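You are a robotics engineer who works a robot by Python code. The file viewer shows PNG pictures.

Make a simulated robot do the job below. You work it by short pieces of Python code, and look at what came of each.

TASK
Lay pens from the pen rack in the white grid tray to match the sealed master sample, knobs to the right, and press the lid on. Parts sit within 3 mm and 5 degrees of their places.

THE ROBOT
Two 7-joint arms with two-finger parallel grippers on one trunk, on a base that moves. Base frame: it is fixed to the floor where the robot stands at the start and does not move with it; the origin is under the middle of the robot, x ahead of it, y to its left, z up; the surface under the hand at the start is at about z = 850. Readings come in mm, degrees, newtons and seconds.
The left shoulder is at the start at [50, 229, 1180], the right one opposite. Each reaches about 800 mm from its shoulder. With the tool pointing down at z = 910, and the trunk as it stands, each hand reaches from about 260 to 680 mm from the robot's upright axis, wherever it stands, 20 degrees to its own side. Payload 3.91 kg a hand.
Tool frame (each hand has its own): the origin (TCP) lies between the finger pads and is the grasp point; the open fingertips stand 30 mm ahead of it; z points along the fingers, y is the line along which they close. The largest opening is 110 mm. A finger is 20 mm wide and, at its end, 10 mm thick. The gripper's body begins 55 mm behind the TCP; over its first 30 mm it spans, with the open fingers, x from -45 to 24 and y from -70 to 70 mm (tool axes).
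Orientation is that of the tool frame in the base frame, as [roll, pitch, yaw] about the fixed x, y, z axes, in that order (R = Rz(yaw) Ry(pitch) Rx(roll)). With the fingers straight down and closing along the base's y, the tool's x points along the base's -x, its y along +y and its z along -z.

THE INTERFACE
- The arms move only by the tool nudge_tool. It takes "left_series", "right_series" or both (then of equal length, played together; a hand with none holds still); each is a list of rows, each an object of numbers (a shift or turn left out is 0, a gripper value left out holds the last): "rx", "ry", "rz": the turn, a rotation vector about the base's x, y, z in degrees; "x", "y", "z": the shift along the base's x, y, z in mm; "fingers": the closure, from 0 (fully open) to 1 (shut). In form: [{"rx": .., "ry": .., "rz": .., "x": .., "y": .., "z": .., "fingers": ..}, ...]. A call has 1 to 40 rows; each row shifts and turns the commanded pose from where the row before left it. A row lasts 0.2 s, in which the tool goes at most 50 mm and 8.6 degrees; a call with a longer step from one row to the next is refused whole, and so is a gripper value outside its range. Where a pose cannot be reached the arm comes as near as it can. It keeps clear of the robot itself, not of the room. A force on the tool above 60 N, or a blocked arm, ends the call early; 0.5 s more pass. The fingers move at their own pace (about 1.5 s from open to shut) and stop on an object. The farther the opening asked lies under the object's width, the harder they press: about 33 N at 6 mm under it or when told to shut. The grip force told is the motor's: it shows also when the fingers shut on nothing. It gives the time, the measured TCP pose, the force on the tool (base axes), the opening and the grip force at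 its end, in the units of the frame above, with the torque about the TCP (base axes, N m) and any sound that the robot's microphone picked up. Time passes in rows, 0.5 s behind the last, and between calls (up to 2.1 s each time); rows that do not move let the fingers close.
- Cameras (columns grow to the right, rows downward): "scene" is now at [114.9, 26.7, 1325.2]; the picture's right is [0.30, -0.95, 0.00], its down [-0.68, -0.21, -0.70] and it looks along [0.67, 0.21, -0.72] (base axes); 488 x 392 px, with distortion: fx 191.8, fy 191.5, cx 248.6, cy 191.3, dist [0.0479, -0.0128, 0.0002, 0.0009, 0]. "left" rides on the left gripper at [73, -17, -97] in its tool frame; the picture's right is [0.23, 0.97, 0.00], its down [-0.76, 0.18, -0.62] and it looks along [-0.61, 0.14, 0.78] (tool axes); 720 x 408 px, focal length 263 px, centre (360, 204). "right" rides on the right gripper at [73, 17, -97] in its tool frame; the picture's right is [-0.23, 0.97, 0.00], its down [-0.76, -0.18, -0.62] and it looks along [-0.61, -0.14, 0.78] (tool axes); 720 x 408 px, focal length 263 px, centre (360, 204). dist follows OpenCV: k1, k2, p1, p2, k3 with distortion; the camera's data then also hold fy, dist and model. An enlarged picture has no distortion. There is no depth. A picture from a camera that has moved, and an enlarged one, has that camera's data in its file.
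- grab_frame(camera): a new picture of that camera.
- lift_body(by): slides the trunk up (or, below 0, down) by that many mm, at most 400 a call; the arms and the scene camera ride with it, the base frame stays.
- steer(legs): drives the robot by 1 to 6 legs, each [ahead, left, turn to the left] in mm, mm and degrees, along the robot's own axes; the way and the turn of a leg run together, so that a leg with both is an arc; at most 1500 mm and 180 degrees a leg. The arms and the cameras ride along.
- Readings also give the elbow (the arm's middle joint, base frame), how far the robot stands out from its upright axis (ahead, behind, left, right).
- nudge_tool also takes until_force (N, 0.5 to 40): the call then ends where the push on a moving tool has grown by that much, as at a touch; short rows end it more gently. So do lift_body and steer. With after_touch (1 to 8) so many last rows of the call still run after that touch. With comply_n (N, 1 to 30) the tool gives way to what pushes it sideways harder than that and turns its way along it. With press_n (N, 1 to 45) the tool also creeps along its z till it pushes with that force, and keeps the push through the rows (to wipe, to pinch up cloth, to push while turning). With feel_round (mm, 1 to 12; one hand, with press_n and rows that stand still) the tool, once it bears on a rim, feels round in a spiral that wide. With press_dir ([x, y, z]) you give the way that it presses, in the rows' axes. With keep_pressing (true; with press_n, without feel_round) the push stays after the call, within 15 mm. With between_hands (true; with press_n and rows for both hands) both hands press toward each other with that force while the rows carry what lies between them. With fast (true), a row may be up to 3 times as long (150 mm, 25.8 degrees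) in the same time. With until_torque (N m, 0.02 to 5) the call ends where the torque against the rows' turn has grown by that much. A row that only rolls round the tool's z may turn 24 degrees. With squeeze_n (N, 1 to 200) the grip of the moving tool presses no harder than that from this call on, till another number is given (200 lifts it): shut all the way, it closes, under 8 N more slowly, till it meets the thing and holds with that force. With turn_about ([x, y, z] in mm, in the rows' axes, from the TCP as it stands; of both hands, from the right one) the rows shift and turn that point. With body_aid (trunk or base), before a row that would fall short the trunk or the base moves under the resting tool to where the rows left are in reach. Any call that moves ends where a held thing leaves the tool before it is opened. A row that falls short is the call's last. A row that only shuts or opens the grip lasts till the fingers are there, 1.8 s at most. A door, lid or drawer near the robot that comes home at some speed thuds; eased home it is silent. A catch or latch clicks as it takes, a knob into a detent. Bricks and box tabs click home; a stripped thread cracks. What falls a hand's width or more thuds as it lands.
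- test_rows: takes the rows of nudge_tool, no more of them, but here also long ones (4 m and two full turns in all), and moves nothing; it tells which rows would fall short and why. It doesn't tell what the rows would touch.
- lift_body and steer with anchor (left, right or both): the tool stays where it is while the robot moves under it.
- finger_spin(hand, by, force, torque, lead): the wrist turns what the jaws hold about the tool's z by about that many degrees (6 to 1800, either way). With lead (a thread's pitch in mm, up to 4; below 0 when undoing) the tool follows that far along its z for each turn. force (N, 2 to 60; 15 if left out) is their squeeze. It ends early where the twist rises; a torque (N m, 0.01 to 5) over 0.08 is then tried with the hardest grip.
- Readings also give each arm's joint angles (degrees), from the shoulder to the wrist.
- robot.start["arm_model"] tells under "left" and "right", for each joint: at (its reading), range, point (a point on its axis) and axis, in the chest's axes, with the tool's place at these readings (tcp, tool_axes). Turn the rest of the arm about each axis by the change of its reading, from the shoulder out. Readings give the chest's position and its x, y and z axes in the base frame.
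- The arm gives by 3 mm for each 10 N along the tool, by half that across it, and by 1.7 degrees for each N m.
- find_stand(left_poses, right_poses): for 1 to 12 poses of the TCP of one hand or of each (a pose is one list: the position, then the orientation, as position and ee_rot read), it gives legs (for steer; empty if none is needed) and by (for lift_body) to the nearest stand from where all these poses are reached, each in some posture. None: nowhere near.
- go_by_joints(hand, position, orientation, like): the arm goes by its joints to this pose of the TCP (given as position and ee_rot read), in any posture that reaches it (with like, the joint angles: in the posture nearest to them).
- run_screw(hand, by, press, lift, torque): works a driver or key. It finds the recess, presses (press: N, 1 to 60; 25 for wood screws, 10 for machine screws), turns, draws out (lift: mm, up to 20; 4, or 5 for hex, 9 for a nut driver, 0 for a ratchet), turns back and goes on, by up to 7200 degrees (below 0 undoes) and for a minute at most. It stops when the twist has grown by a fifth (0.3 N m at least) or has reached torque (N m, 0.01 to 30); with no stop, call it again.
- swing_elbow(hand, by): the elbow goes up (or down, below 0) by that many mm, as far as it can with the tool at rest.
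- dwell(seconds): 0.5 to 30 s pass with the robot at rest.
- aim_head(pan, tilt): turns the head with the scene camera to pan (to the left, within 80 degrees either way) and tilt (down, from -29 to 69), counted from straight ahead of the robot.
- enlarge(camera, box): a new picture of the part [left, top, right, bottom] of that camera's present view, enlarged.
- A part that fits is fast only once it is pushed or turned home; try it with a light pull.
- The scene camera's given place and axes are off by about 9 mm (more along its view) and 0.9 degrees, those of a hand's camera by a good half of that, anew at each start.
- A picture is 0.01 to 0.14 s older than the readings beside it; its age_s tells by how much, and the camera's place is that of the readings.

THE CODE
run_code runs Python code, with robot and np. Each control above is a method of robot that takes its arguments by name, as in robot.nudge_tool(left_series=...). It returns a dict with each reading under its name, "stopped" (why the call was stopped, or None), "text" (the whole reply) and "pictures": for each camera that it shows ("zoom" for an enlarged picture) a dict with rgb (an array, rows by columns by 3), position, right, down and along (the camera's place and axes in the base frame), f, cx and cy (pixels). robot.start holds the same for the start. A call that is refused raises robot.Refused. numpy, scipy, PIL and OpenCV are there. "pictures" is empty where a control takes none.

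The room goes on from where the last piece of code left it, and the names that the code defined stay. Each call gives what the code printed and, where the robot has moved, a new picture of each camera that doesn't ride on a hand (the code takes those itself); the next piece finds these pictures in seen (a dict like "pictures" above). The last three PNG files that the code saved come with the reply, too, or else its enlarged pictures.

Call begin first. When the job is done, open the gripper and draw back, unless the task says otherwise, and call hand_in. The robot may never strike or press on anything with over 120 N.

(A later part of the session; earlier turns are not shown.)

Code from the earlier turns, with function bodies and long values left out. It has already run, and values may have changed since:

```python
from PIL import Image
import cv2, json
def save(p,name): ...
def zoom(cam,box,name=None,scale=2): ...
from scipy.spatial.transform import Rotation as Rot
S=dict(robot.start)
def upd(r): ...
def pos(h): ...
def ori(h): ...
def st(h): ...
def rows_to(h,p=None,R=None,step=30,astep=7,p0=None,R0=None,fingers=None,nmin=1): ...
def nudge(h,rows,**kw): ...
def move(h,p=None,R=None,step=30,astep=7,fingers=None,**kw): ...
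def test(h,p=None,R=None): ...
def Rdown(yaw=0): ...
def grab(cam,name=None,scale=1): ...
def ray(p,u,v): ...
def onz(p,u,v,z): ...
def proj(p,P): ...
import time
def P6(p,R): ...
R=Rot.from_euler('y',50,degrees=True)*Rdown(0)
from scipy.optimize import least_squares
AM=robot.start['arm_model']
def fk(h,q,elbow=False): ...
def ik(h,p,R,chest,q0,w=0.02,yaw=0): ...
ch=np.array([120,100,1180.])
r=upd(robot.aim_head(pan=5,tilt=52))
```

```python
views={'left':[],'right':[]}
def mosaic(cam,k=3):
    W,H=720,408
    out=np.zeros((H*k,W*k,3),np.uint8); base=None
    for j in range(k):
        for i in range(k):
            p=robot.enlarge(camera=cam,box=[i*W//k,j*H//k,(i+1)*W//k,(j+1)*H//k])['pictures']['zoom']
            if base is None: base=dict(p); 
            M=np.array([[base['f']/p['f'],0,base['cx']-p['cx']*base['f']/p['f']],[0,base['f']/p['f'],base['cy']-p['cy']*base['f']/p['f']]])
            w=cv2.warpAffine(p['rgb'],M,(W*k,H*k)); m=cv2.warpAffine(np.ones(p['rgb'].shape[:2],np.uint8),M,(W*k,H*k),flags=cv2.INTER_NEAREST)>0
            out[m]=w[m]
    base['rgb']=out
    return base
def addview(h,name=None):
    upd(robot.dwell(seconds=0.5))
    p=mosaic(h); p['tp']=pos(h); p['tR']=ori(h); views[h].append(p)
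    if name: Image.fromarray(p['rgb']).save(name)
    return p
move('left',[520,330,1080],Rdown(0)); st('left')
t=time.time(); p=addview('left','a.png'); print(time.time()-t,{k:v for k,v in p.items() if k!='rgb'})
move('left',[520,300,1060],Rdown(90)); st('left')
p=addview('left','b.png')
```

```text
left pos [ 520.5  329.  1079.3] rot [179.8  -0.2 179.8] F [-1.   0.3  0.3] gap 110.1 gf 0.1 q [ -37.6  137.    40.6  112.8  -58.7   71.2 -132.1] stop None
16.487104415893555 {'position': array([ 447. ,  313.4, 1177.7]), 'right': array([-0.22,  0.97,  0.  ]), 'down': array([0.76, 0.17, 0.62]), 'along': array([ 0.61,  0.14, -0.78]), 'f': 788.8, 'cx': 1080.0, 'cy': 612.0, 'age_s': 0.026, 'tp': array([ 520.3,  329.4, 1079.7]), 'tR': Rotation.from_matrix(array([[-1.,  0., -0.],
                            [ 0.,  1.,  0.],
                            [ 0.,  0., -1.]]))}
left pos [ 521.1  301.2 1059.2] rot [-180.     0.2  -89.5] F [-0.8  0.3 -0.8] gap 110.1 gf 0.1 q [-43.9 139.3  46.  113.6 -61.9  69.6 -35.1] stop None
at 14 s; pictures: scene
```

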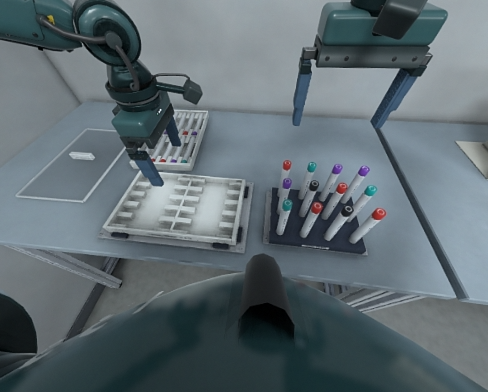

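View /workdir/runs/start0/a.png

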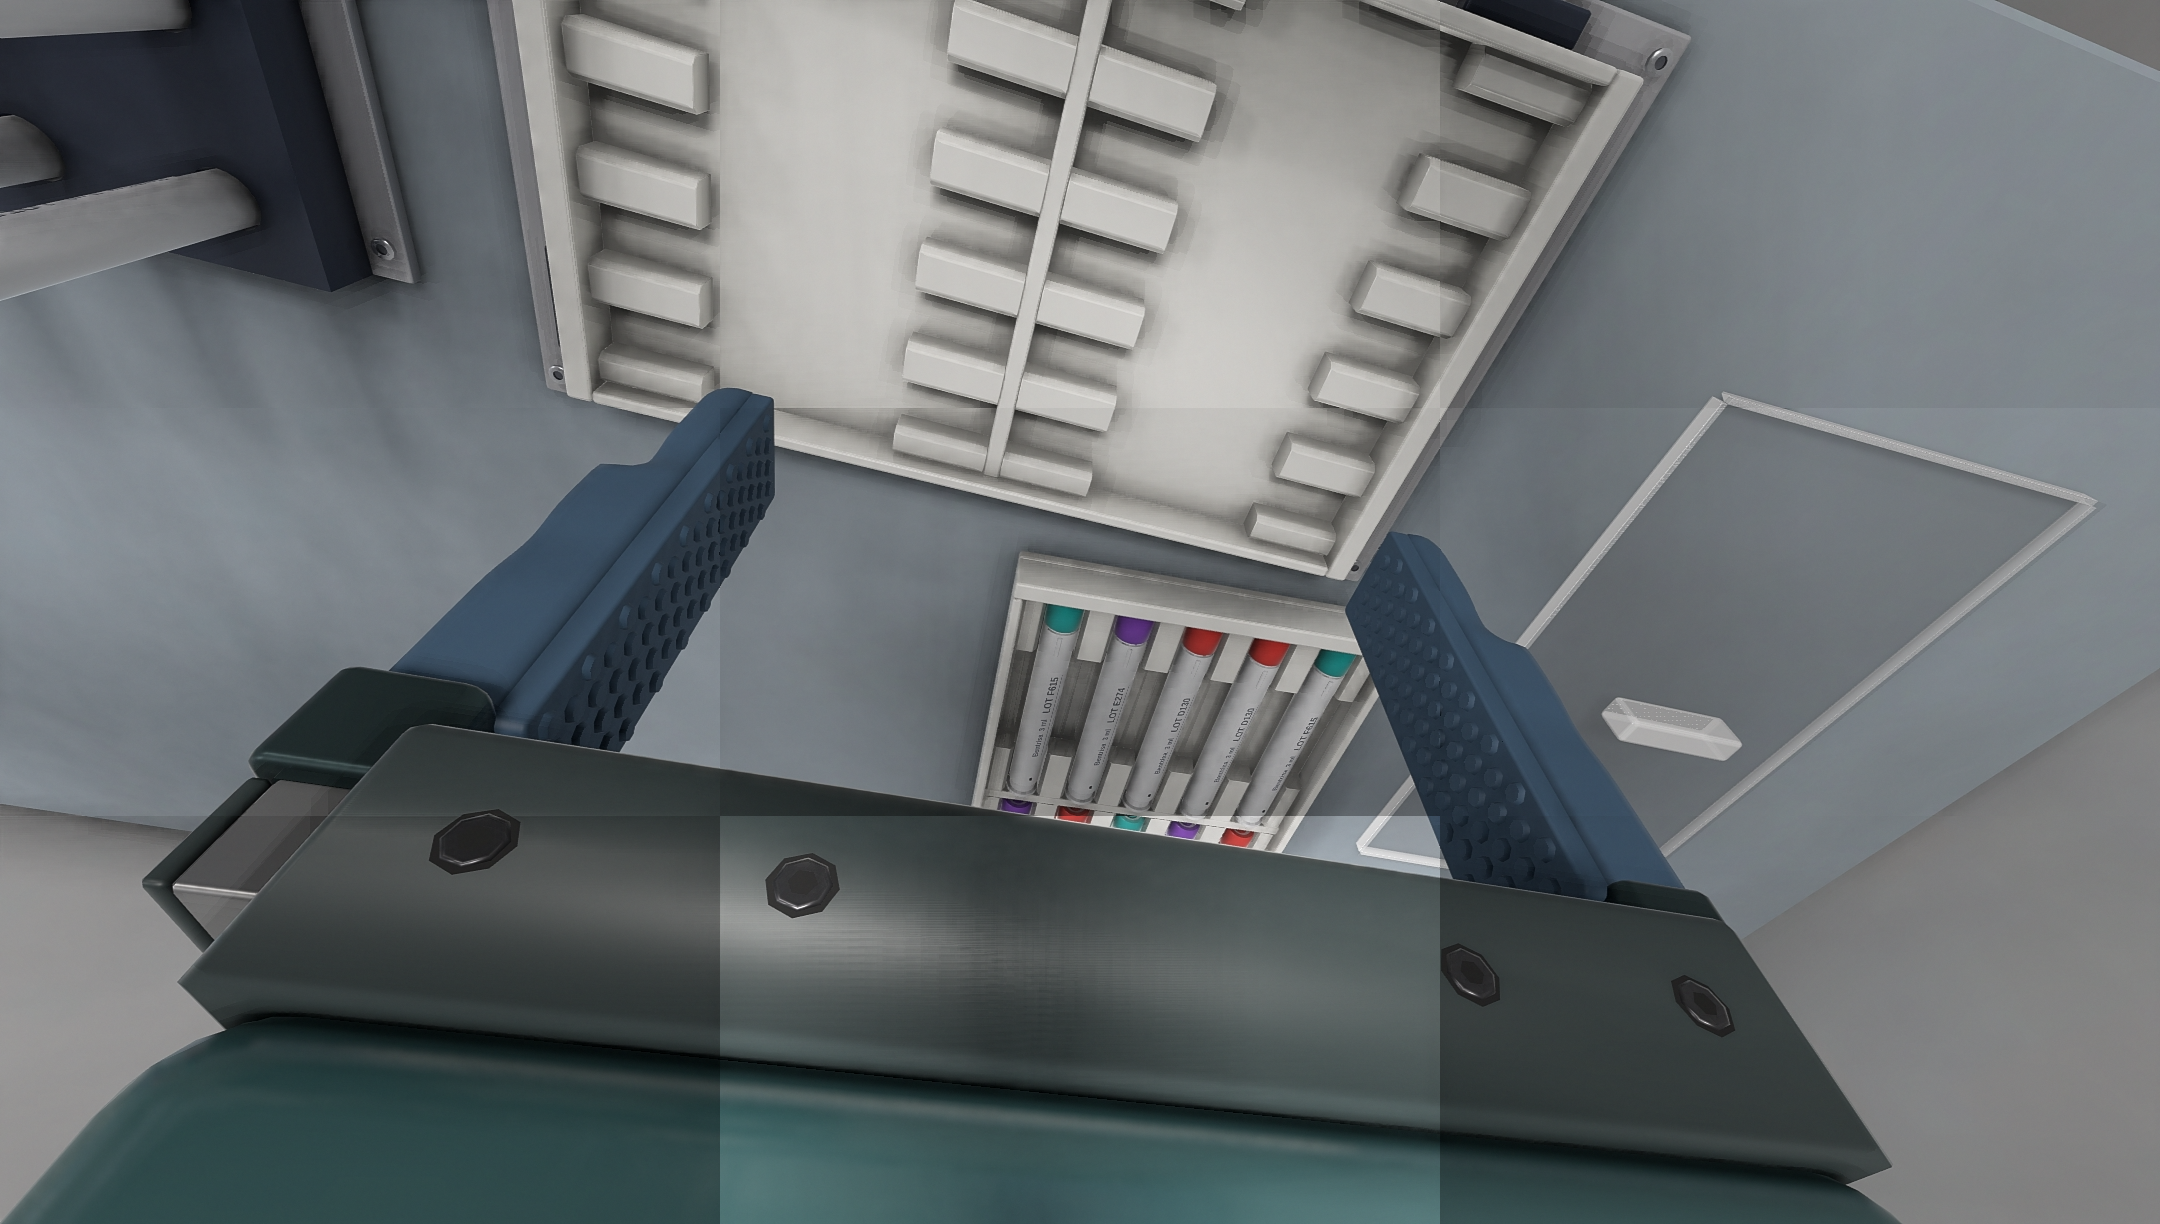

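View /workdir/runs/start0/b.png

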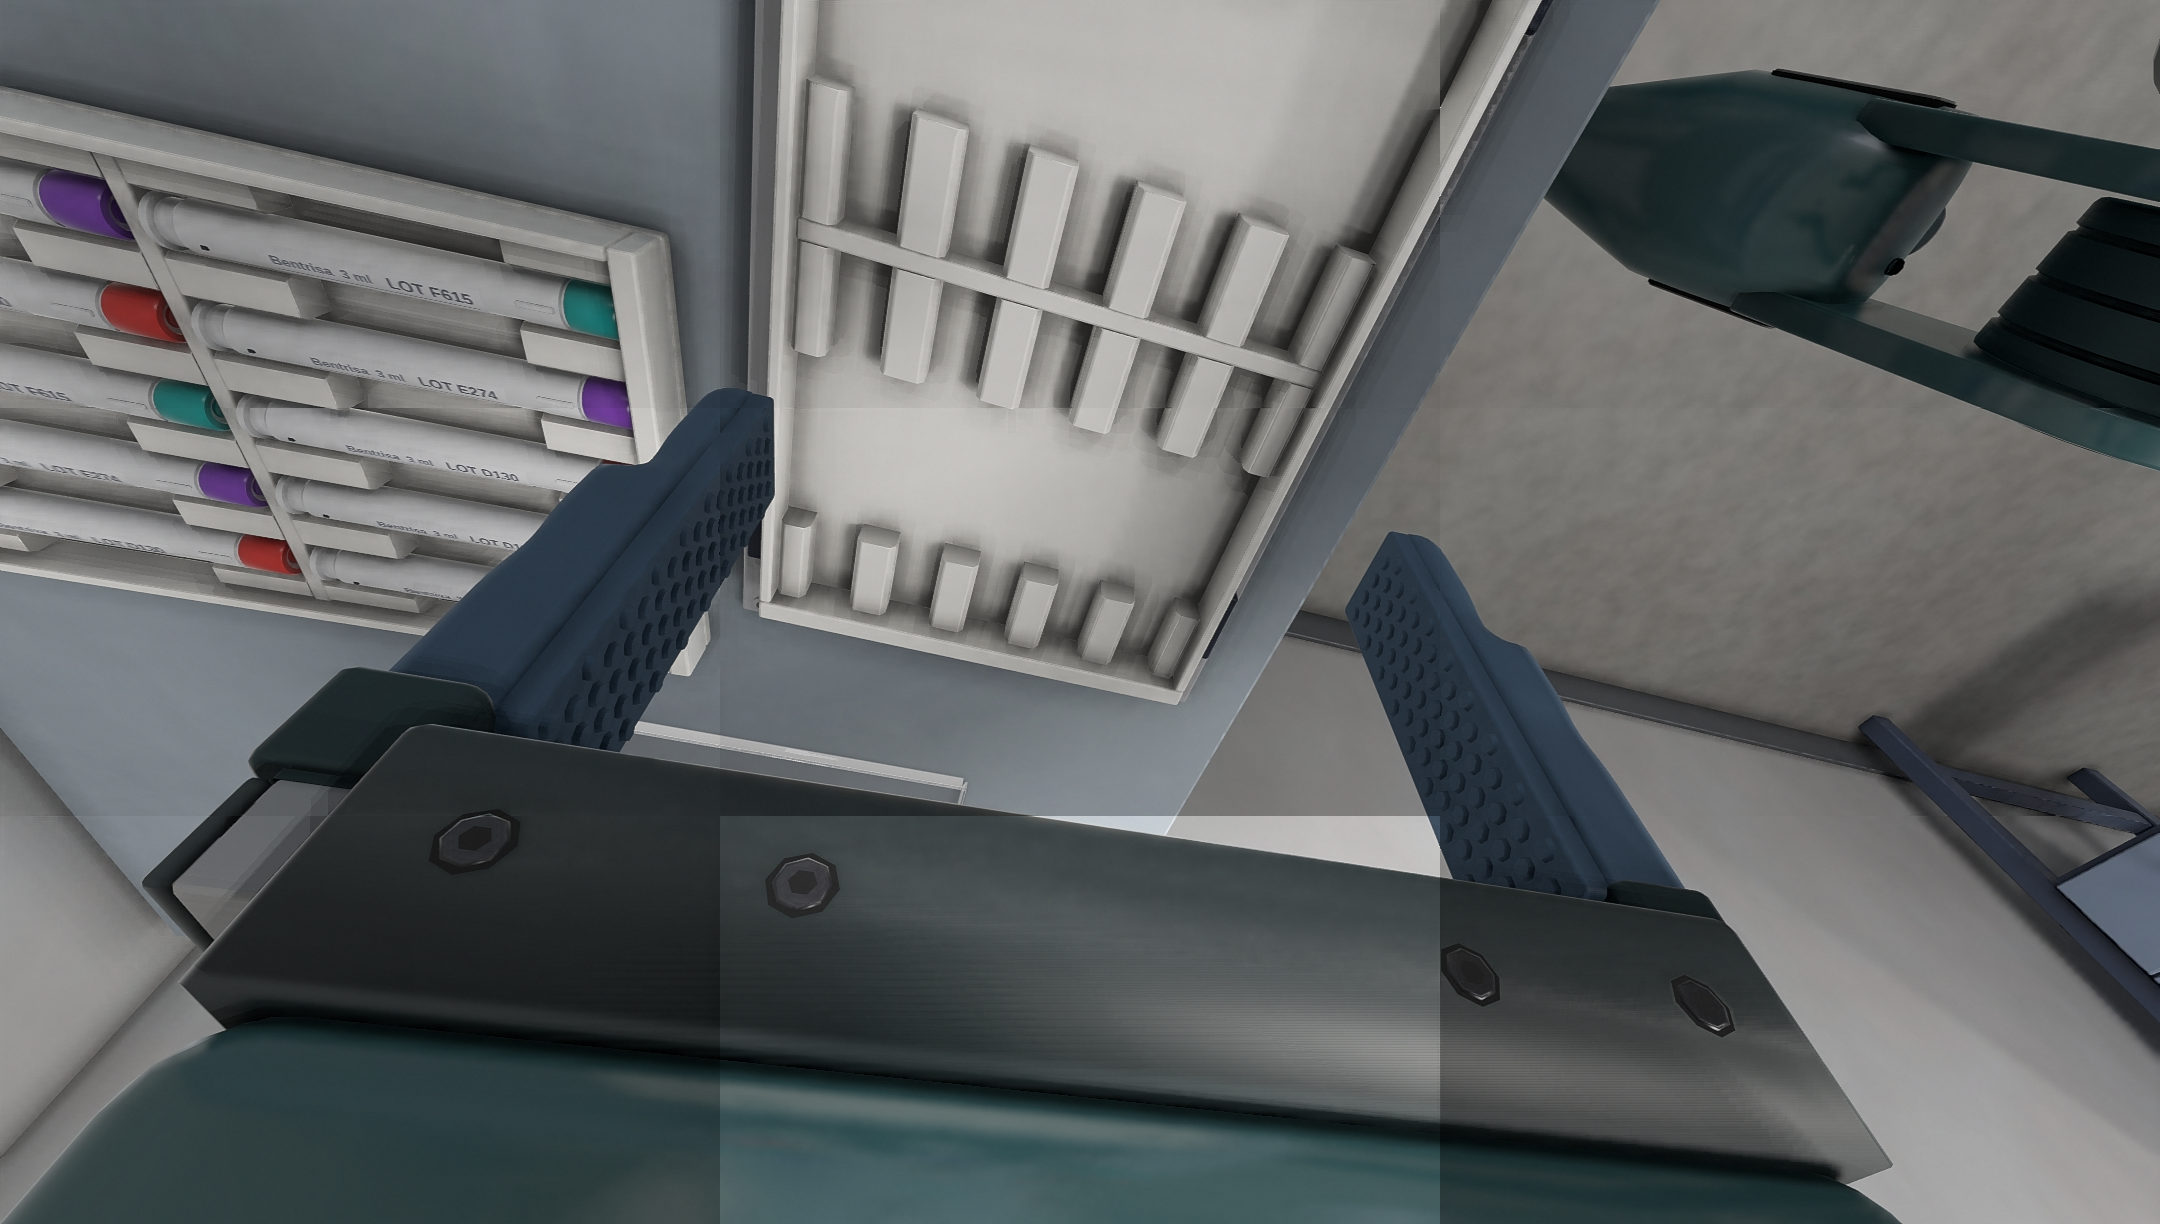

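```python
def mosaic(cam,k=3,rows=None):
    W,H=720,408
    rows=rows or k
    out=np.zeros((H*rows,W*k,3),np.uint8); base=None
    for j in range(rows):
        for i in range(k):
            p=robot.enlarge(camera=cam,box=[i*W//k,j*H//k,(i+1)*W//k,(j+1)*H//k])['pictures']['zoom']
            if base is None: base=dict(p)
            out[j*H:(j+1)*H,i*W:(i+1)*W]=p['rgb']
    base['rgb']=out
    return base
def addview(h,name=None):
    upd(robot.dwell(seconds=0.5))
    p=mosaic(h,3,2); p['tp']=pos(h); p['tR']=ori(h); views[h].append(p)
    if name: Image.fromarray(p['rgb']).save(name)
    return p
def tilt(yaw,t): return Rdown(yaw)*Rot.from_euler('y',t,degrees=True)
move('right',[500,-140,1170],Rdown(-45)); st('right')
for p,R in [([520,170,1070],Rdown(90)),([600,220,1070],Rdown(135)),([650,330,1070],Rdown(175)),([520,260,1080],tilt(90,20)),([450,230,1070],Rdown(45)),([410,330,1080],Rdown(0)),([490,330,1060],tilt(0,20))]:
    move('left',p,R); st('left'); addview('left')
move('left',[480,400,1080],Rdown(45)); st('left')
```

```text
right pos [ 497.6 -141.  1170.8] rot [-179.8   -0.1  134.8] F [-0.3 -0.3  0.2] gap 110.2 gf 0.0 q [117.5  55.4 -89.2 109.7 -66.7 106.4 -76.9] stop None
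left pos [ 518.1  204.8 1068.2] rot [-179.9    0.   -90. ] F [ 0.   0.1 -0.6] gap 110.1 gf 0.1 q [-66.2 146.7  76.3 108.8 -71.3  83.7 -17.9] stop None
left pos [ 528.9  207.9 1068.4] rot [-179.9   -0.2  -83.4] F [-0.3 -0.1 -0.2] gap 110.1 gf 0.2 q [-66.7 146.8  76.1 106.7 -71.6  83.9 -13.2] stop None
left pos [ 651.2  330.  1069.8] rot [-179.6    0.2   -4.9] F [-0.6 -0.8  0.4] gap 110.1 gf 0.1 q [-60.6 146.5  56.6  78.3 -62.9  80.8  30.2] stop None
left pos [ 519.7  259.4 1079.4] rot [179.8 -20.2 -90.5] F [-0.2  0.9  0. ] gap 110.1 gf 0.0 q [-51.6 129.9  57.8 113.3 -55.5  64.2 -39.9] stop None
left pos [ 451.3  229.8 1071.5] rot [ 179.8    0.2 -135.3] F [-0.3 -0.5  0.4] gap 110.1 gf 0.1 q [-48.5 142.6  61.8 124.9 -63.1  72.8 -60.1] stop None
left pos [ 410.   330.4 1079.1] rot [-179.8   -0.3 -179.8] F [ 0.7  0.  -0.5] gap 110.1 gf 0.1 q [ -44.6  116.2   61.7  136.1  -67.1   85.9 -113.2] stop None
left pos [ 489.5  329.5 1059.3] rot [-179.8  -20.1  179.8] F [ 0.5 -0.5 -0.4] gap 110.1 gf 0.0 q [ -53.9  133.9   53.7  106.2  -53.3   89.1 -132.7] stop None
left pos [ 479.9  400.2 1079.6] rot [-179.9   -0.2 -135.2] F [ 0.2 -0.6  0.2] gap 110.1 gf 0.0 q [-35.7 115.8  44.4 119.9 -69.1  84.5 -89.4] stop None
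at 34 s; pictures: scene, 107_zoom.png, 108_zoom.png, 109_zoom.png
```

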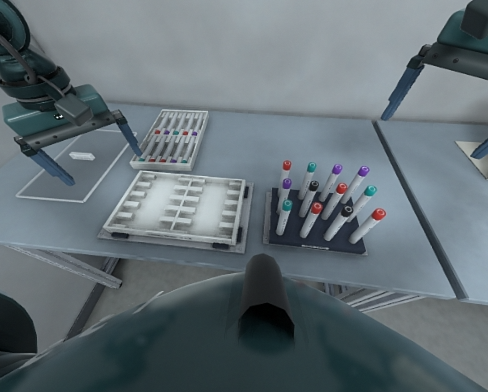

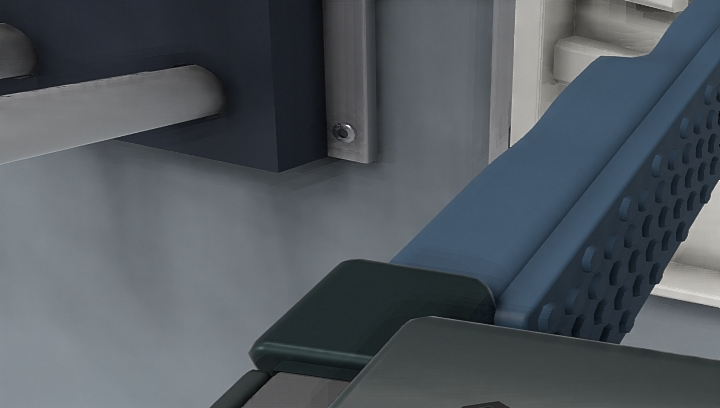

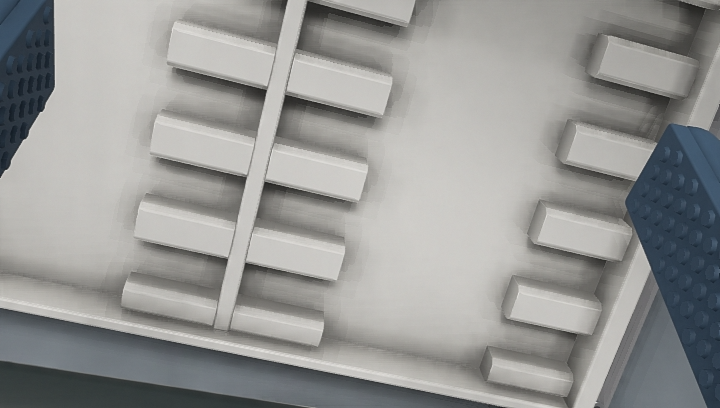

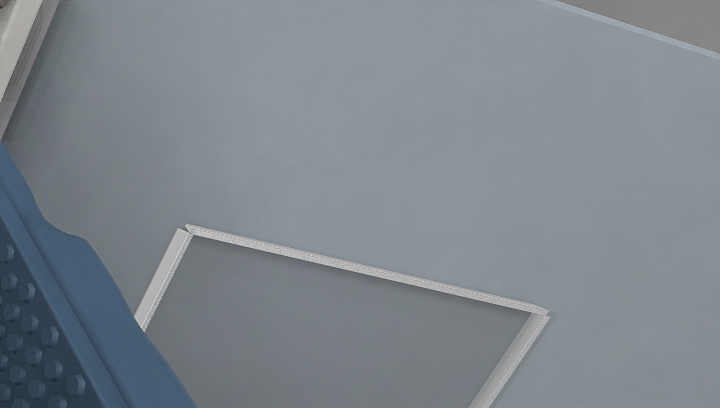

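```python
for p,R in [([440,-40,1130],Rdown(0)),([460,-120,1110],Rdown(40)),([460,20,1110],Rdown(-45)),([510,60,1110],Rdown(-90)),([510,10,1130],tilt(-90,20)),([580,40,1110],Rdown(-135)),([620,-40,1110],Rdown(-175))]:
    move('right',p,R); st('right'); addview('right')
move('right',[510,-40,1120],Rdown(-90)); st('right')
import pickle
pickle.dump(views,open('views.pkl','wb'))
def sheet(ims,cols,name,scale=1):
    h=max(i.shape[0] for i in ims); w=max(i.shape[1] for i in ims); rows=(len(ims)+cols-1)//cols
    o=np.zeros((rows*h,cols*w,3),np.uint8)
    for k,i in enumerate(ims): o[k//cols*h:k//cols*h+i.shape[0],k%cols*w:k%cols*w+i.shape[1]]=i
    if scale!=1: o=cv2.resize(o,None,fx=scale,fy=scale,interpolation=cv2.INTER_AREA if scale<1 else cv2.INTER_CUBIC)
    Image.fromarray(o).save(name)
sheet([v['rgb'][:816] for v in views['left'][2:]],2,'a.png',1/3)
sheet([v['rgb'][:816] for v in views['right']],2,'b.png',1/3)
```

```text
right pos [ 439.1  -39.5 1129.4] rot [-179.9    0.4 -179.8] F [ 0.1 -0.7  0.3] gap 110.2 gf 0.0 q [112.1  43.9 -84.5 123.4 -65.4  98.1 -98.1] stop None
right pos [ 460.8 -122.1 1111. ] rot [ 179.7   -0.2 -139.7] F [-0.6 -0.3  0.2] gap 110.2 gf 0.0 q [ 104.1   58.5  -81.1  123.5  -71.7  103.1 -152.5] stop None
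right pos [ 459.3   22.2 1108.5] rot [-179.6    0.   134.9] F [0.1 0.  0. ] gap 110.2 gf 0.1 q [112.3  31.6 -90.7 116.3 -67.8  91.7 -50.2] stop None
right pos [ 508.7   60.  1110. ] rot [179.6   0.4  89.7] F [-0.4 -0.4  0.1] gap 110.2 gf 0.0 q [115.1  22.5 -96.8 102.2 -67.2  88.5 -11.7] stop None
right pos [ 510.9    9.8 1130. ] rot [-179.8  -20.4   89.6] F [-0.9  0.2  0.1] gap 110.2 gf 0.1 q [109.9  43.2 -89.6 110.6 -63.9  78.8 -21.2] stop None
right pos [ 579.8   39.6 1110.1] rot [179.9   0.   45.3] F [ 0.2  0.2 -0.7] gap 110.2 gf 0.2 q [ 114.9   21.1 -102.2   87.9  -66.9   88.4   18.6] stop None
right pos [ 619.5  -40.2 1110.5] rot [-179.7   -0.1    4.6] F [ 0.  -1.   0.1] gap 110.2 gf 0.1 q [ 116.9   28.7 -108.6   83.2  -66.1   88.    45.7] stop None
right pos [ 511.5  -40.7 1119.4] rot [179.6   0.2  90.2] F [ 0.2 -0.1 -0.2] gap 110.2 gf 0.1 q [117.4  39.9 -98.3 109.9 -67.6  92.  -21.5] stop None
at 54 s; pictures: scene, a.png, b.png
```

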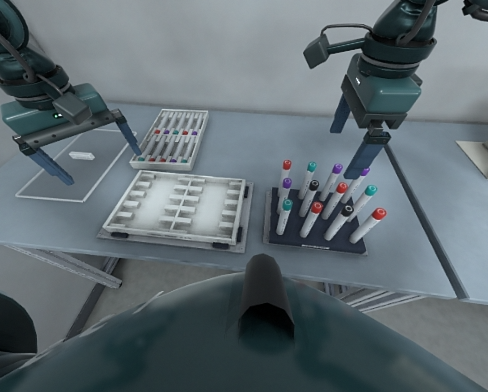

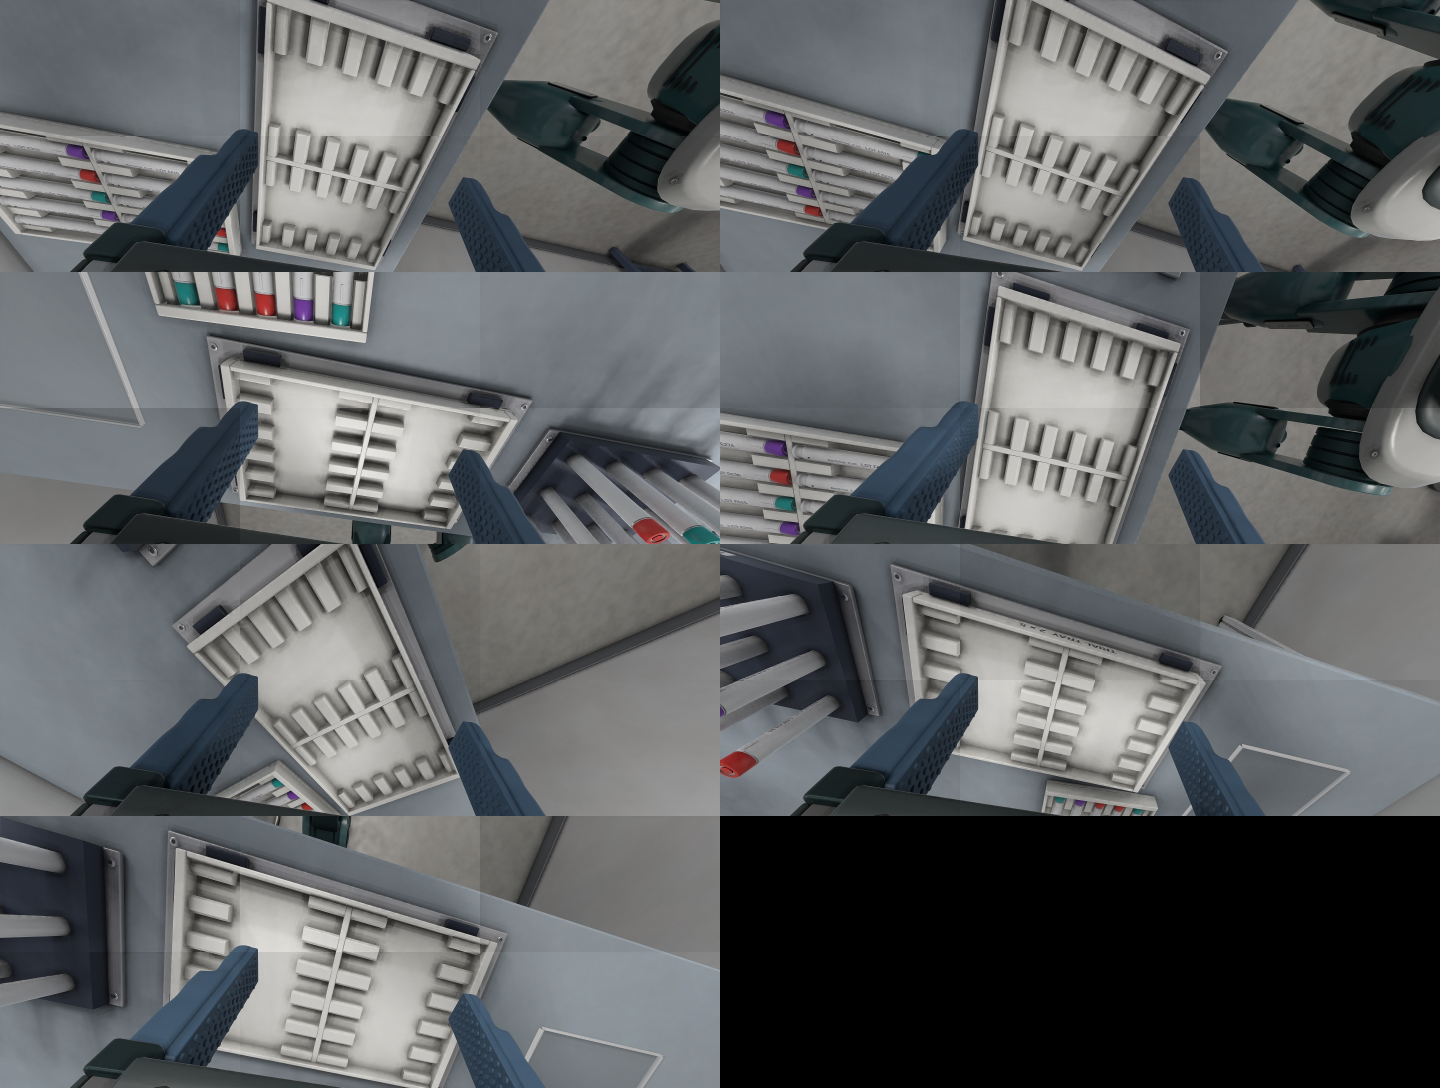

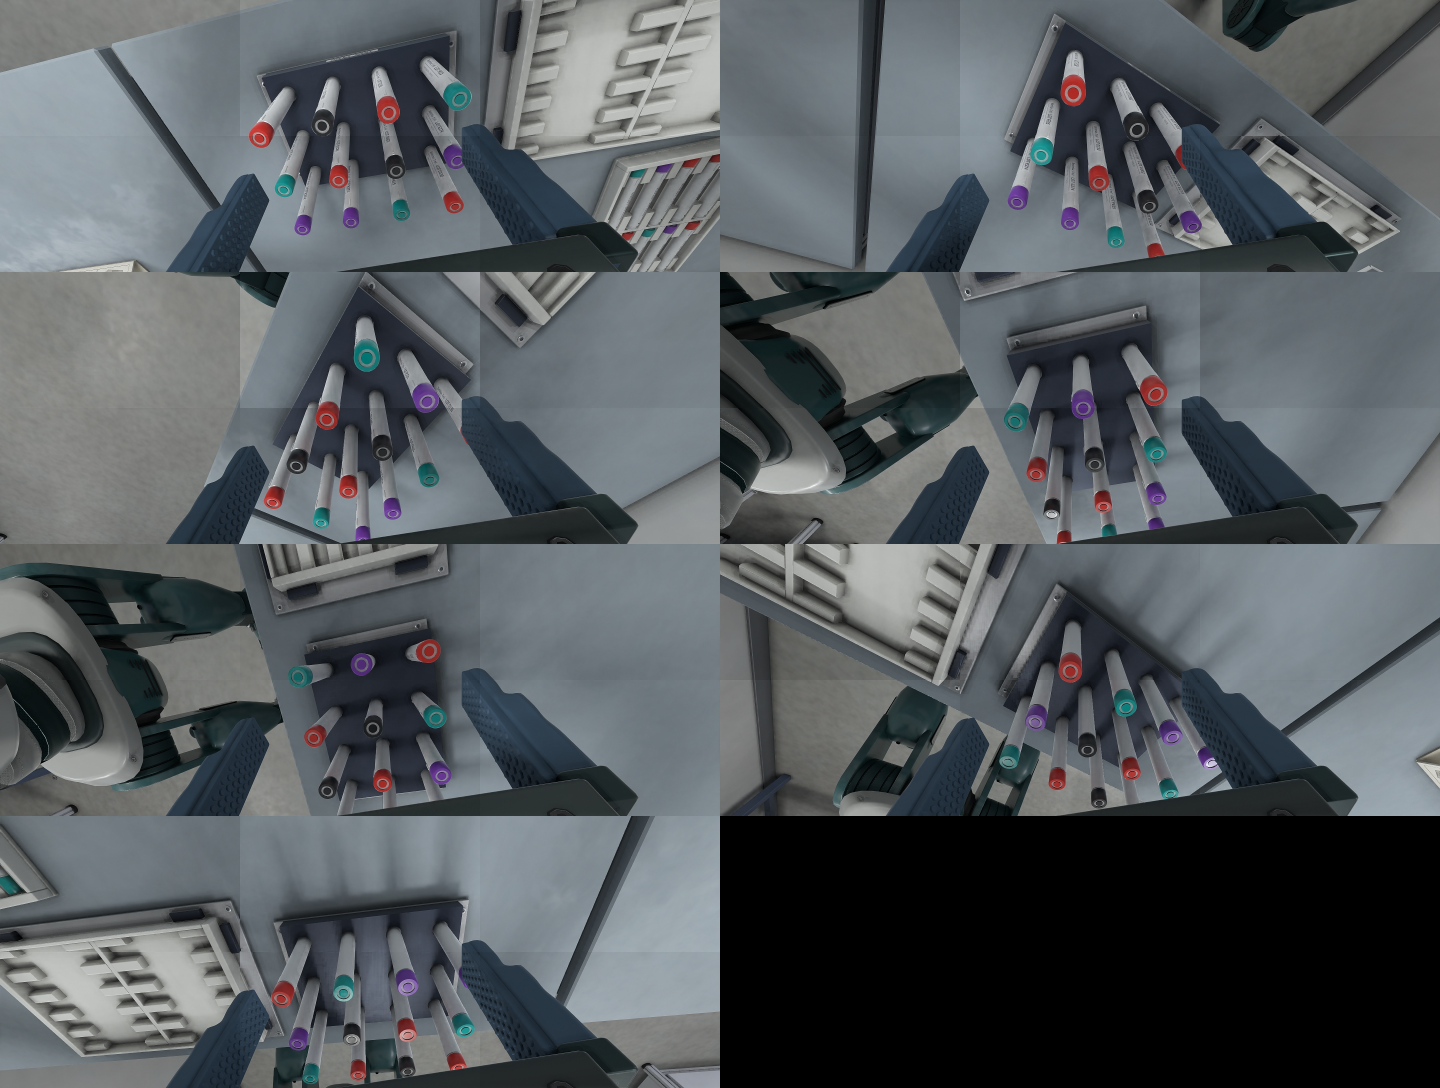

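```python
def tri(obs):
    A=np.zeros((3,3)); b=np.zeros(3)
    for p,u,v in obs:
        o,d=ray(p,u,v); M=np.eye(3)-np.outer(d,d); A+=M; b+=M@o
    return np.linalg.solve(A,b)
def sh(h,k,u,v):
    kk=k-2 if h=='left' else k
    return (views[h][k],(u-kk%2*720)*3+1,(v-kk//2*272)*3+1)
V0=dict(F1=(459,98),F2=(389,112),F3=(322,126),F4=(259,138),M1=(456,160),M2=(396,171),M3=(338,180),M4=(284,189),B1=(455,206),B2=(402,213),B3=(351,220),B4=(302,228))
V3=dict(F1=(1015,420),M1=(1083,407),B1=(1155,393),F2=(1036,473),M2=(1095,464),B2=(1157,454),F3=(1051,513),M3=(1103,506),B3=(1158,498))
V2=dict(F4=(272,502),M4=(321,522),B4=(362,538))
PT={}
for n in V0: PT[n]=tri([sh('right',0,*V0[n]),sh('right',3,*V3[n]) if n in V3 else sh('right',2,*V2[n])])
L0=views['left'][0]
PT['TFL']=tri([(L0,1659,61),sh('left',7,1214,672)])
PT['TBR']=tri([(L0,557,375),sh('left',4,524,406)])
PT['TBL']=tri([(L0,1355,568),sh('left',4,214,347)])
PT['KBL']=tri([(L0,381,248),sh('left',4,549,438)])
PT['TFR']=tri([sh('left',7,897,577),sh('left',2,488,37)])
PT['KFL']=tri([sh('left',7,844,597),sh('right',0,452,42)])
PT['KFR']=tri([sh('right',1,1057,27),sh('right',0,262,80)])
PT['KBR']=tri([sh('right',1,1011,136),sh('right',6,463,906)])
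for n in PT: print(n,PT[n])
def rect(p,c,half,res,ex=(0,-1,0),ey=(-1,0,0)):
    hx,hy=(half,half) if np.isscalar(half) else half
    a=np.arange(-hx,hx+1e-6,res); b=np.arange(-hy,hy+1e-6,res)
    A,B=np.meshgrid(a,b)
    P=np.array(c,float)+A[...,None]*np.array(ex,float)+B[...,None]*np.array(ey,float)
    uv=proj(p,P).astype(np.float32)-0.5
    return cv2.remap(p['rgb'],uv[...,0],uv[...,1],cv2.INTER_CUBIC)
ims=[]
for h in('left','right'):
    for v in views[h]:
        for n in PT: ims.append(rect(v,PT[n],14,0.4))
sheet(ims,20,'a.png')
```

```text
F1 [ 450.4    43.71 1002.99]
F2 [ 448.67  -14.7  1003.44]
F3 [ 446.62  -73.41 1004.04]
F4 [ 444.54 -132.93 1004.57]
M1 [ 509.48   41.27 1002.54]
M2 [ 507.68  -17.22 1004.18]
M3 [ 505.03  -76.   1003.76]
M4 [ 503.43 -134.47 1003.44]
B1 [ 568.09   39.72 1002.83]
B2 [ 565.76  -19.16 1003.18]
B3 [ 563.98  -78.02 1002.24]
B4 [ 561.33 -136.97 1001.43]
TFL [423.04 506.73 857.65]
TBR [620.01 127.04 858.88]
TBL [634.83 491.45 860.51]
KBL [582.45  70.1  857.83]
TFR [405.23 137.06 860.71]
KFL [439.11  77.38 855.22]
KFR [ 426.55 -164.43  861.22]
KBR [ 580.09 -169.21  849.72]
at 54 s; pictures: a.png
```

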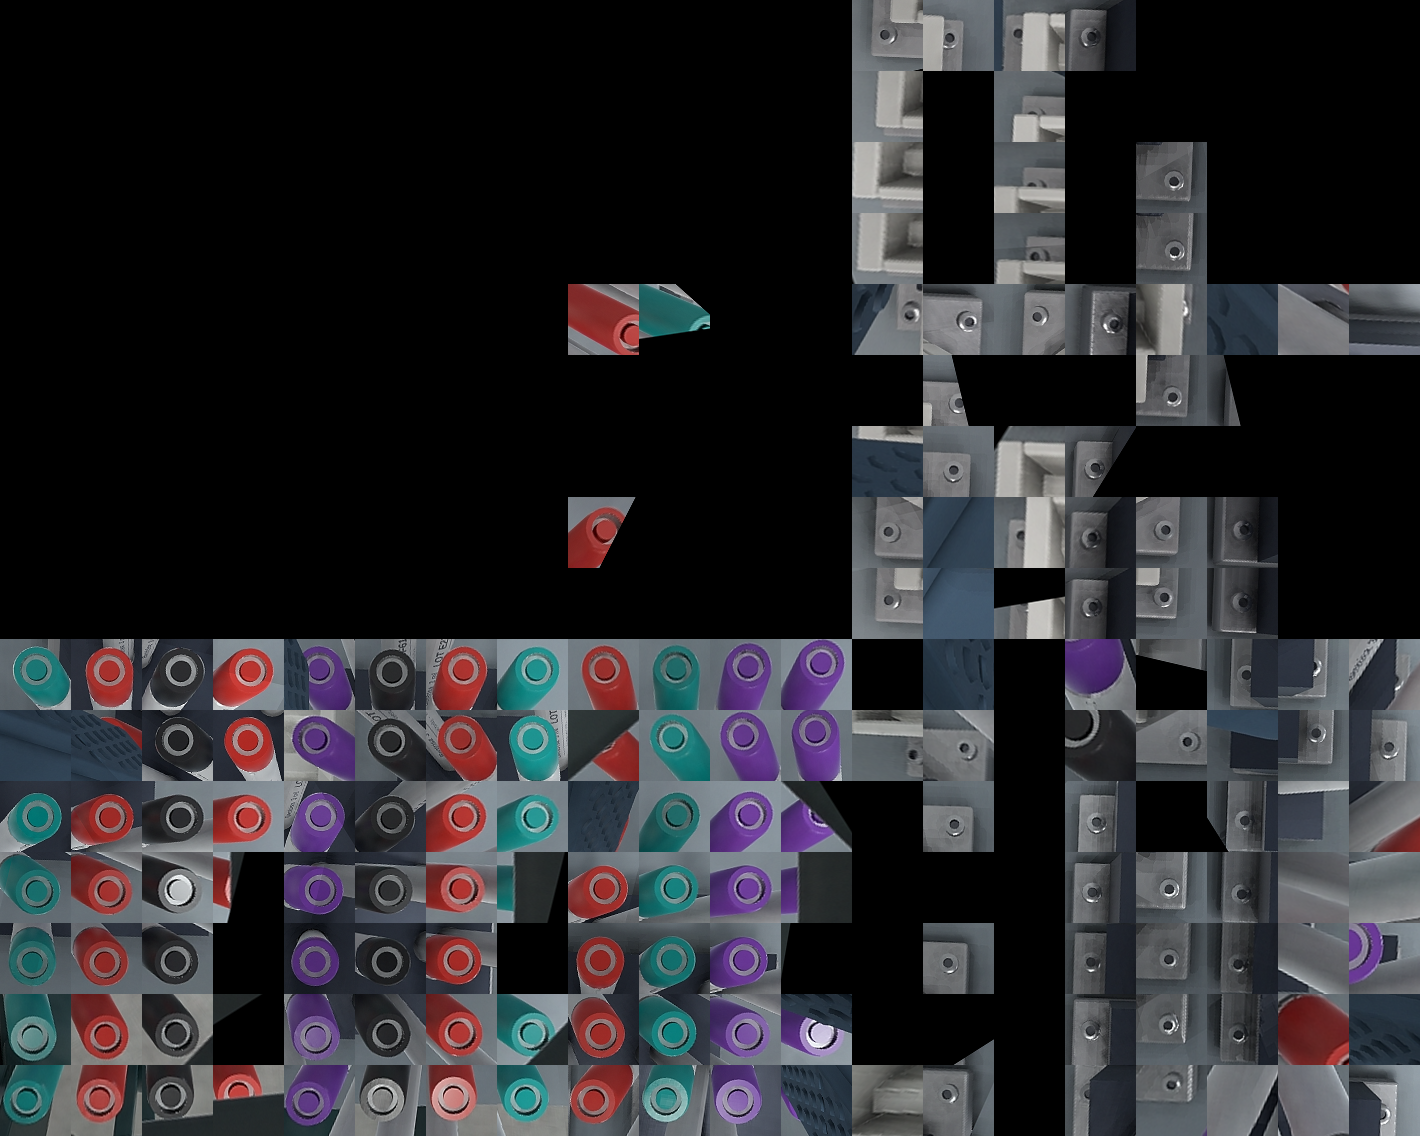

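```python
names=list(PT)
valid={('left',0):'TFL TBR KBL',('left',2):'TFR',('left',3):'TFR TBL',('left',4):'TFL TBR TBL KBL',('left',5):'TBR TFR',('left',6):'TBR KBL',('left',7):'TFL KBL TFR KFL',('left',8):'TFL KBL TFR KFL',
('right',0):'F1 F2 F3 F4 M1 M2 M3 M4 B1 B2 B3 B4',('right',1):'F3 F4 M1 M2 M3 M4 B2 B3 B4 TBR TFR KFR KBR',('right',2):'F1 F2 F3 F4 M1 M2 M3 M4 B2 B3 TBR KBL KFL',('right',3):'F1 F2 F3 M1 M2 M3 B1 B2 B3 KBL TFR KFL',('right',4):'F1 F2 F3 M1 M2 M3 B1 B2 B3 TBR KBL TFR KFL',('right',5):'F1 F2 F3 M1 M2 M3 M4 B1 B2 B3 KBL TFR KFL',('right',6):'F1 F2 F3 M1 M2 M3 M4 B1 B2 B3 TBR TFR'}
def circ(p,c,kind,half=14,res=0.2,search=None):
    im=rect(p,c,half,res).astype(np.float32)
    if kind=='screw':
        g=im.mean(2); g=np.minimum(g,np.median(g)*1.5+20)
        yy,xx=np.mgrid[-20:21,-20:21]*res; rr=np.hypot(xx,yy)
        K=((rr>2.0)&(rr<3.2))/((rr>2.0)&(rr<3.2)).sum()-(rr<1.6)/(rr<1.6).sum()
        sc=cv2.filter2D(g,-1,K.astype(np.float32))
    else:
        im=cv2.GaussianBlur(im,(0,0),1.0)
        gx=cv2.Sobel(im,cv2.CV_32F,1,0); gy=cv2.Sobel(im,cv2.CV_32F,0,1)
        a=(gx*gx-gy*gy).sum(2); b=(2*gx*gy).sum(2); m=np.hypot(a,b)**0.7+5; a/=m; b/=m
        yy,xx=np.mgrid[-40:41,-40:41]*res; rr=np.hypot(xx,yy); th=np.arctan2(yy,xx)
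        W=np.exp(-(rr-6.0)**2/(2*0.3**2))
        sc=cv2.filter2D(a,-1,(W*np.cos(2*th)).astype(np.float32))+cv2.filter2D(b,-1,(W*np.sin(2*th)).astype(np.float32))
    n=im.shape[0]//2; s=int((search or 10)/res); sub=sc[n-s:n+s+1,n-s:n+s+1]
    j,i=np.unravel_index(sub.argmax(),sub.shape)
    return np.array(c,float)+np.array([-(j-s)*res,-(i-s)*res,0])
OBS=[]; ims=[]
for (h,k),s in valid.items():
    for n in s.split():
        v=views[h][k]; c=circ(v,PT[n],'screw' if n[0] in 'TK' else 'pen',search=11 if n=='TFL' else 7)
        OBS.append((h,k,n,proj(v,c)))
        im=rect(v,c,10,0.3); cv2.circle(im,(33,33),1,(255,255,0),-1); ims.append(im)
sheet(ims,18,'a.png')
def corr(v,c,e=np.zeros(6)):
    # c: camera mount error in tool frame; e: error of this pose reading
    tR=v['tR']; dR=Rot.from_rotvec(e[3:],degrees=True)
    cR=dR*tR*Rot.from_rotvec(c[3:6],degrees=True)*tR.inv()
    q=dict(v); q['position']=v['tp']+e[:3]+dR.apply(v['position']-v['tp']+tR.apply(c[:3]))
    for k in('right','down','along'): q[k]=cR.apply(v[k])
    return q
keys=[(h,k) for h in views for k in range(len(views[h]))]
def unpack(x):
    C={'left':x[:6],'right':x[6:12]}; P=x[12:12+3*len(names)].reshape(-1,3); E=x[12+3*len(names):].reshape(-1,6); return C,P,E
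def res(x):
    C,P,E=unpack(x); cv={key:corr(views[key[0]][key[1]],C[key[0]],E[i]) for i,key in enumerate(keys)}
    r=[(proj(cv[(h,k)],P[names.index(n)])-uv)/0.8 for h,k,n,uv in OBS]
    return np.r_[np.concatenate(r),(E/np.array([.4,.4,.4,.15,.15,.15])).ravel(),x[:12]/np.array([4,4,4,.6,.6,.6]*2)]
x0=np.r_[np.zeros(12),np.array([PT[n] for n in names]).ravel(),np.zeros(6*len(keys))]
s=least_squares(res,x0,loss='soft_l1')
C,P,E=unpack(s.x); print(C); print(E)
for n,p in zip(names,P): print(n,p)
rr=res(s.x)[:2*len(OBS)].reshape(-1,2)*0.8; print('rms',np.sqrt((rr**2).mean()))
for o,r_ in zip(OBS,rr):
    if np.linalg.norm(r_)>2.5: print(o[:3],r_)
cov=np.linalg.inv(s.jac.T@s.jac); print(np.sqrt(np.diag(cov))[:18])
```

```text
{'left': array([ 3.4 , -0.29,  3.79,  0.55, -0.74, -0.25]), 'right': array([-1.74,  1.98,  2.4 , -0.16, -0.16,  0.31])}
[[-0.24 -0.02  0.14 -0.02  0.14  0.06]
 [ 0.    0.   -0.   -0.   -0.   -0.  ]
 [ 0.05  0.07 -0.02  0.04 -0.03 -0.01]
 [ 0.09 -0.03 -0.07 -0.09 -0.02 -0.31]
 [ 0.04 -0.01  0.69 -0.09  0.04 -0.05]
 [-0.13 -0.02 -1.58  0.17  0.12  0.2 ]
 [ 0.08 -0.07  0.14 -0.09 -0.11  0.01]
 [ 0.19  0.01 -0.34  0.07 -0.06 -0.03]
 [-0.08  0.12  0.12 -0.03  0.03  0.03]
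 [-0.18 -0.02  0.18 -0.04  0.01 -0.1 ]
 [ 0.05 -0.15  0.17  0.06 -0.03  0.1 ]
 [ 0.37 -0.07  0.16  0.01  0.07 -0.05]
 [-0.22 -0.06 -0.09  0.08 -0.14 -0.02]
 [ 0.18  0.12 -0.04 -0.13 -0.01  0.01]
 [ 0.2   0.29 -0.45  0.06 -0.06  0.01]
 [-0.5  -0.13 -0.03  0.04  0.08  0.02]]
F1 [ 453.03   43.91 1006.  ]
F2 [ 450.73  -13.99 1005.58]
F3 [ 448.52  -71.93 1005.16]
F4 [ 446.15 -129.96 1005.34]
M1 [ 510.88   41.61 1005.89]
M2 [ 508.57  -16.3  1005.59]
M3 [ 506.28  -74.18 1005.66]
M4 [ 504.04 -132.23 1005.75]
B1 [ 568.75   39.2  1005.84]
B2 [ 566.42  -18.6  1005.8 ]
B3 [ 564.13  -76.53 1005.39]
B4 [ 561.88 -134.46 1005.45]
TFL [422.32 500.39 858.54]
TBR [620.45 127.57 858.78]
TBL [635.01 490.55 860.92]
KBL [582.97  71.17 858.79]
TFR [408.14 136.21 858.32]
KFL [440.98  77.01 858.16]
KFR [ 432.91 -162.34  847.44]
KBR [ 580.82 -168.14  845.88]
rms 0.602351288104023
('left', 5, 'TBR') [6.19 0.55]
code13:50: RuntimeWarning: invalid value encountered in sqrt
  cov=np.linalg.inv(s.jac.T@s.jac); print(np.sqrt(np.diag(cov))[:18])
[1.16 1.39 1.54 0.19 0.22 0.12 0.68 0.46 1.36 0.08 0.11 0.14 0.33 0.34 1.29 0.33 0.31 1.3 ]
at 54 s; pictures: a.png
```

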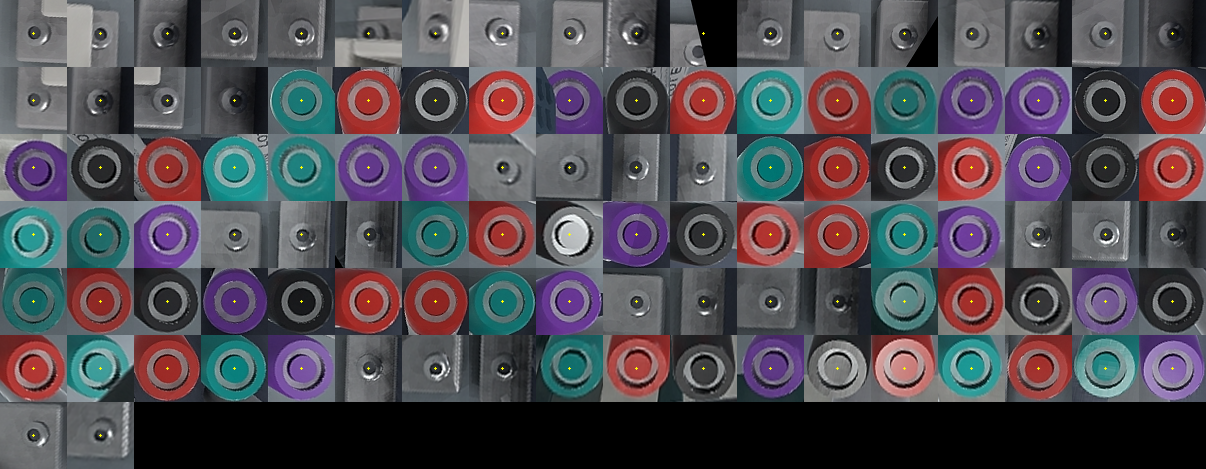

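```python
OBS=[o for o in OBS if o[:3]!=('left',5,'TBR')]
res0=res
def res2(x):
    C,P,E=unpack(x); z=P[12:,2]
    return np.r_[res0(x),(z-z.mean())/0.15]
s=least_squares(res2,s.x,loss='soft_l1'); C,P,E=unpack(s.x); print(C)
PT={n:p.copy() for n,p in zip(names,P)}
for n in names: print(n,PT[n])
CV={key:corr(views[key[0]][key[1]],C[key[0]],E[i]) for i,key in enumerate(keys)}
tc=(PT['TFL']+PT['TFR']+PT['TBL']+PT['TBR'])/4
ey=(PT['TFL']-PT['TFR']+PT['TBL']-PT['TBR']); ey[2]=0; print(np.linalg.norm(ey)/2); ey/=np.linalg.norm(ey)
ex=np.array([ey[1],-ey[0],0]); tyaw=np.degrees(np.arctan2(ex[1],ex[0])); print(tc,tyaw,(PT['TBL']-PT['TFL']),(PT['TBR']-PT['TFR']))
def T(a,b,z): return np.array([*(tc+a*ex+b*ey)[:2],z])
def top(v,z,half=(190,115),res=0.3,c=(0,0)): return rect(v,T(c[0],c[1],z),half,res,ex=-ey,ey=-ex)
sheet([top(CV[('left',8)],878),top(CV[('left',2)],878)],1,'a.png')
# fingertip check in tool frame
v=CV[('left',0)]
for u,w in [(773,400),(773,495),(1392,534),(1346,608)]:
    o,d=ray(v,u,w); o=v['tR'].inv().apply(o-v['tp']); d=v['tR'].inv().apply(d); print(o+d*(30-o[2])/d[2])
```

```text
{'left': array([ 1.9 , -1.83,  1.98,  0.38, -0.36, -0.28]), 'right': array([-2.22,  1.53,  3.22, -0.14, -0.15,  0.15])}
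F1 [ 452.95   43.44 1005.8 ]
F2 [ 450.83  -14.29 1005.39]
F3 [ 448.78  -72.06 1004.97]
F4 [ 446.58 -129.92 1005.16]
M1 [ 510.64   41.31 1005.66]
M2 [ 508.49  -16.44 1005.37]
M3 [ 506.37  -74.15 1005.46]
M4 [ 504.3  -132.03 1005.56]
B1 [ 568.33   39.07 1005.59]
B2 [ 566.17  -18.57 1005.56]
B3 [ 564.06  -76.33 1005.16]
B4 [ 561.97 -134.09 1005.25]
TFL [422.11 501.11 858.68]
TBR [619.65 127.4  858.7 ]
TBL [634.04 492.82 858.7 ]
KBL [582.42  70.94 858.74]
TFR [407.98 135.27 858.68]
KFL [440.81  76.4  858.67]
KFR [ 432.26 -161.92  858.69]
KBR [ 574.42 -167.08  858.69]
365.9094338107663
[520.94 314.15 858.69] -2.23328614131298 [211.93  -8.29   0.02] [211.66  -7.88   0.02]
[  9.39 -56.5   30.  ]
[ -9.52 -56.63  30.  ]
[ 9.27 57.21 30.  ]
[-9.22 56.55 30.  ]
at 54 s; pictures: a.png
```

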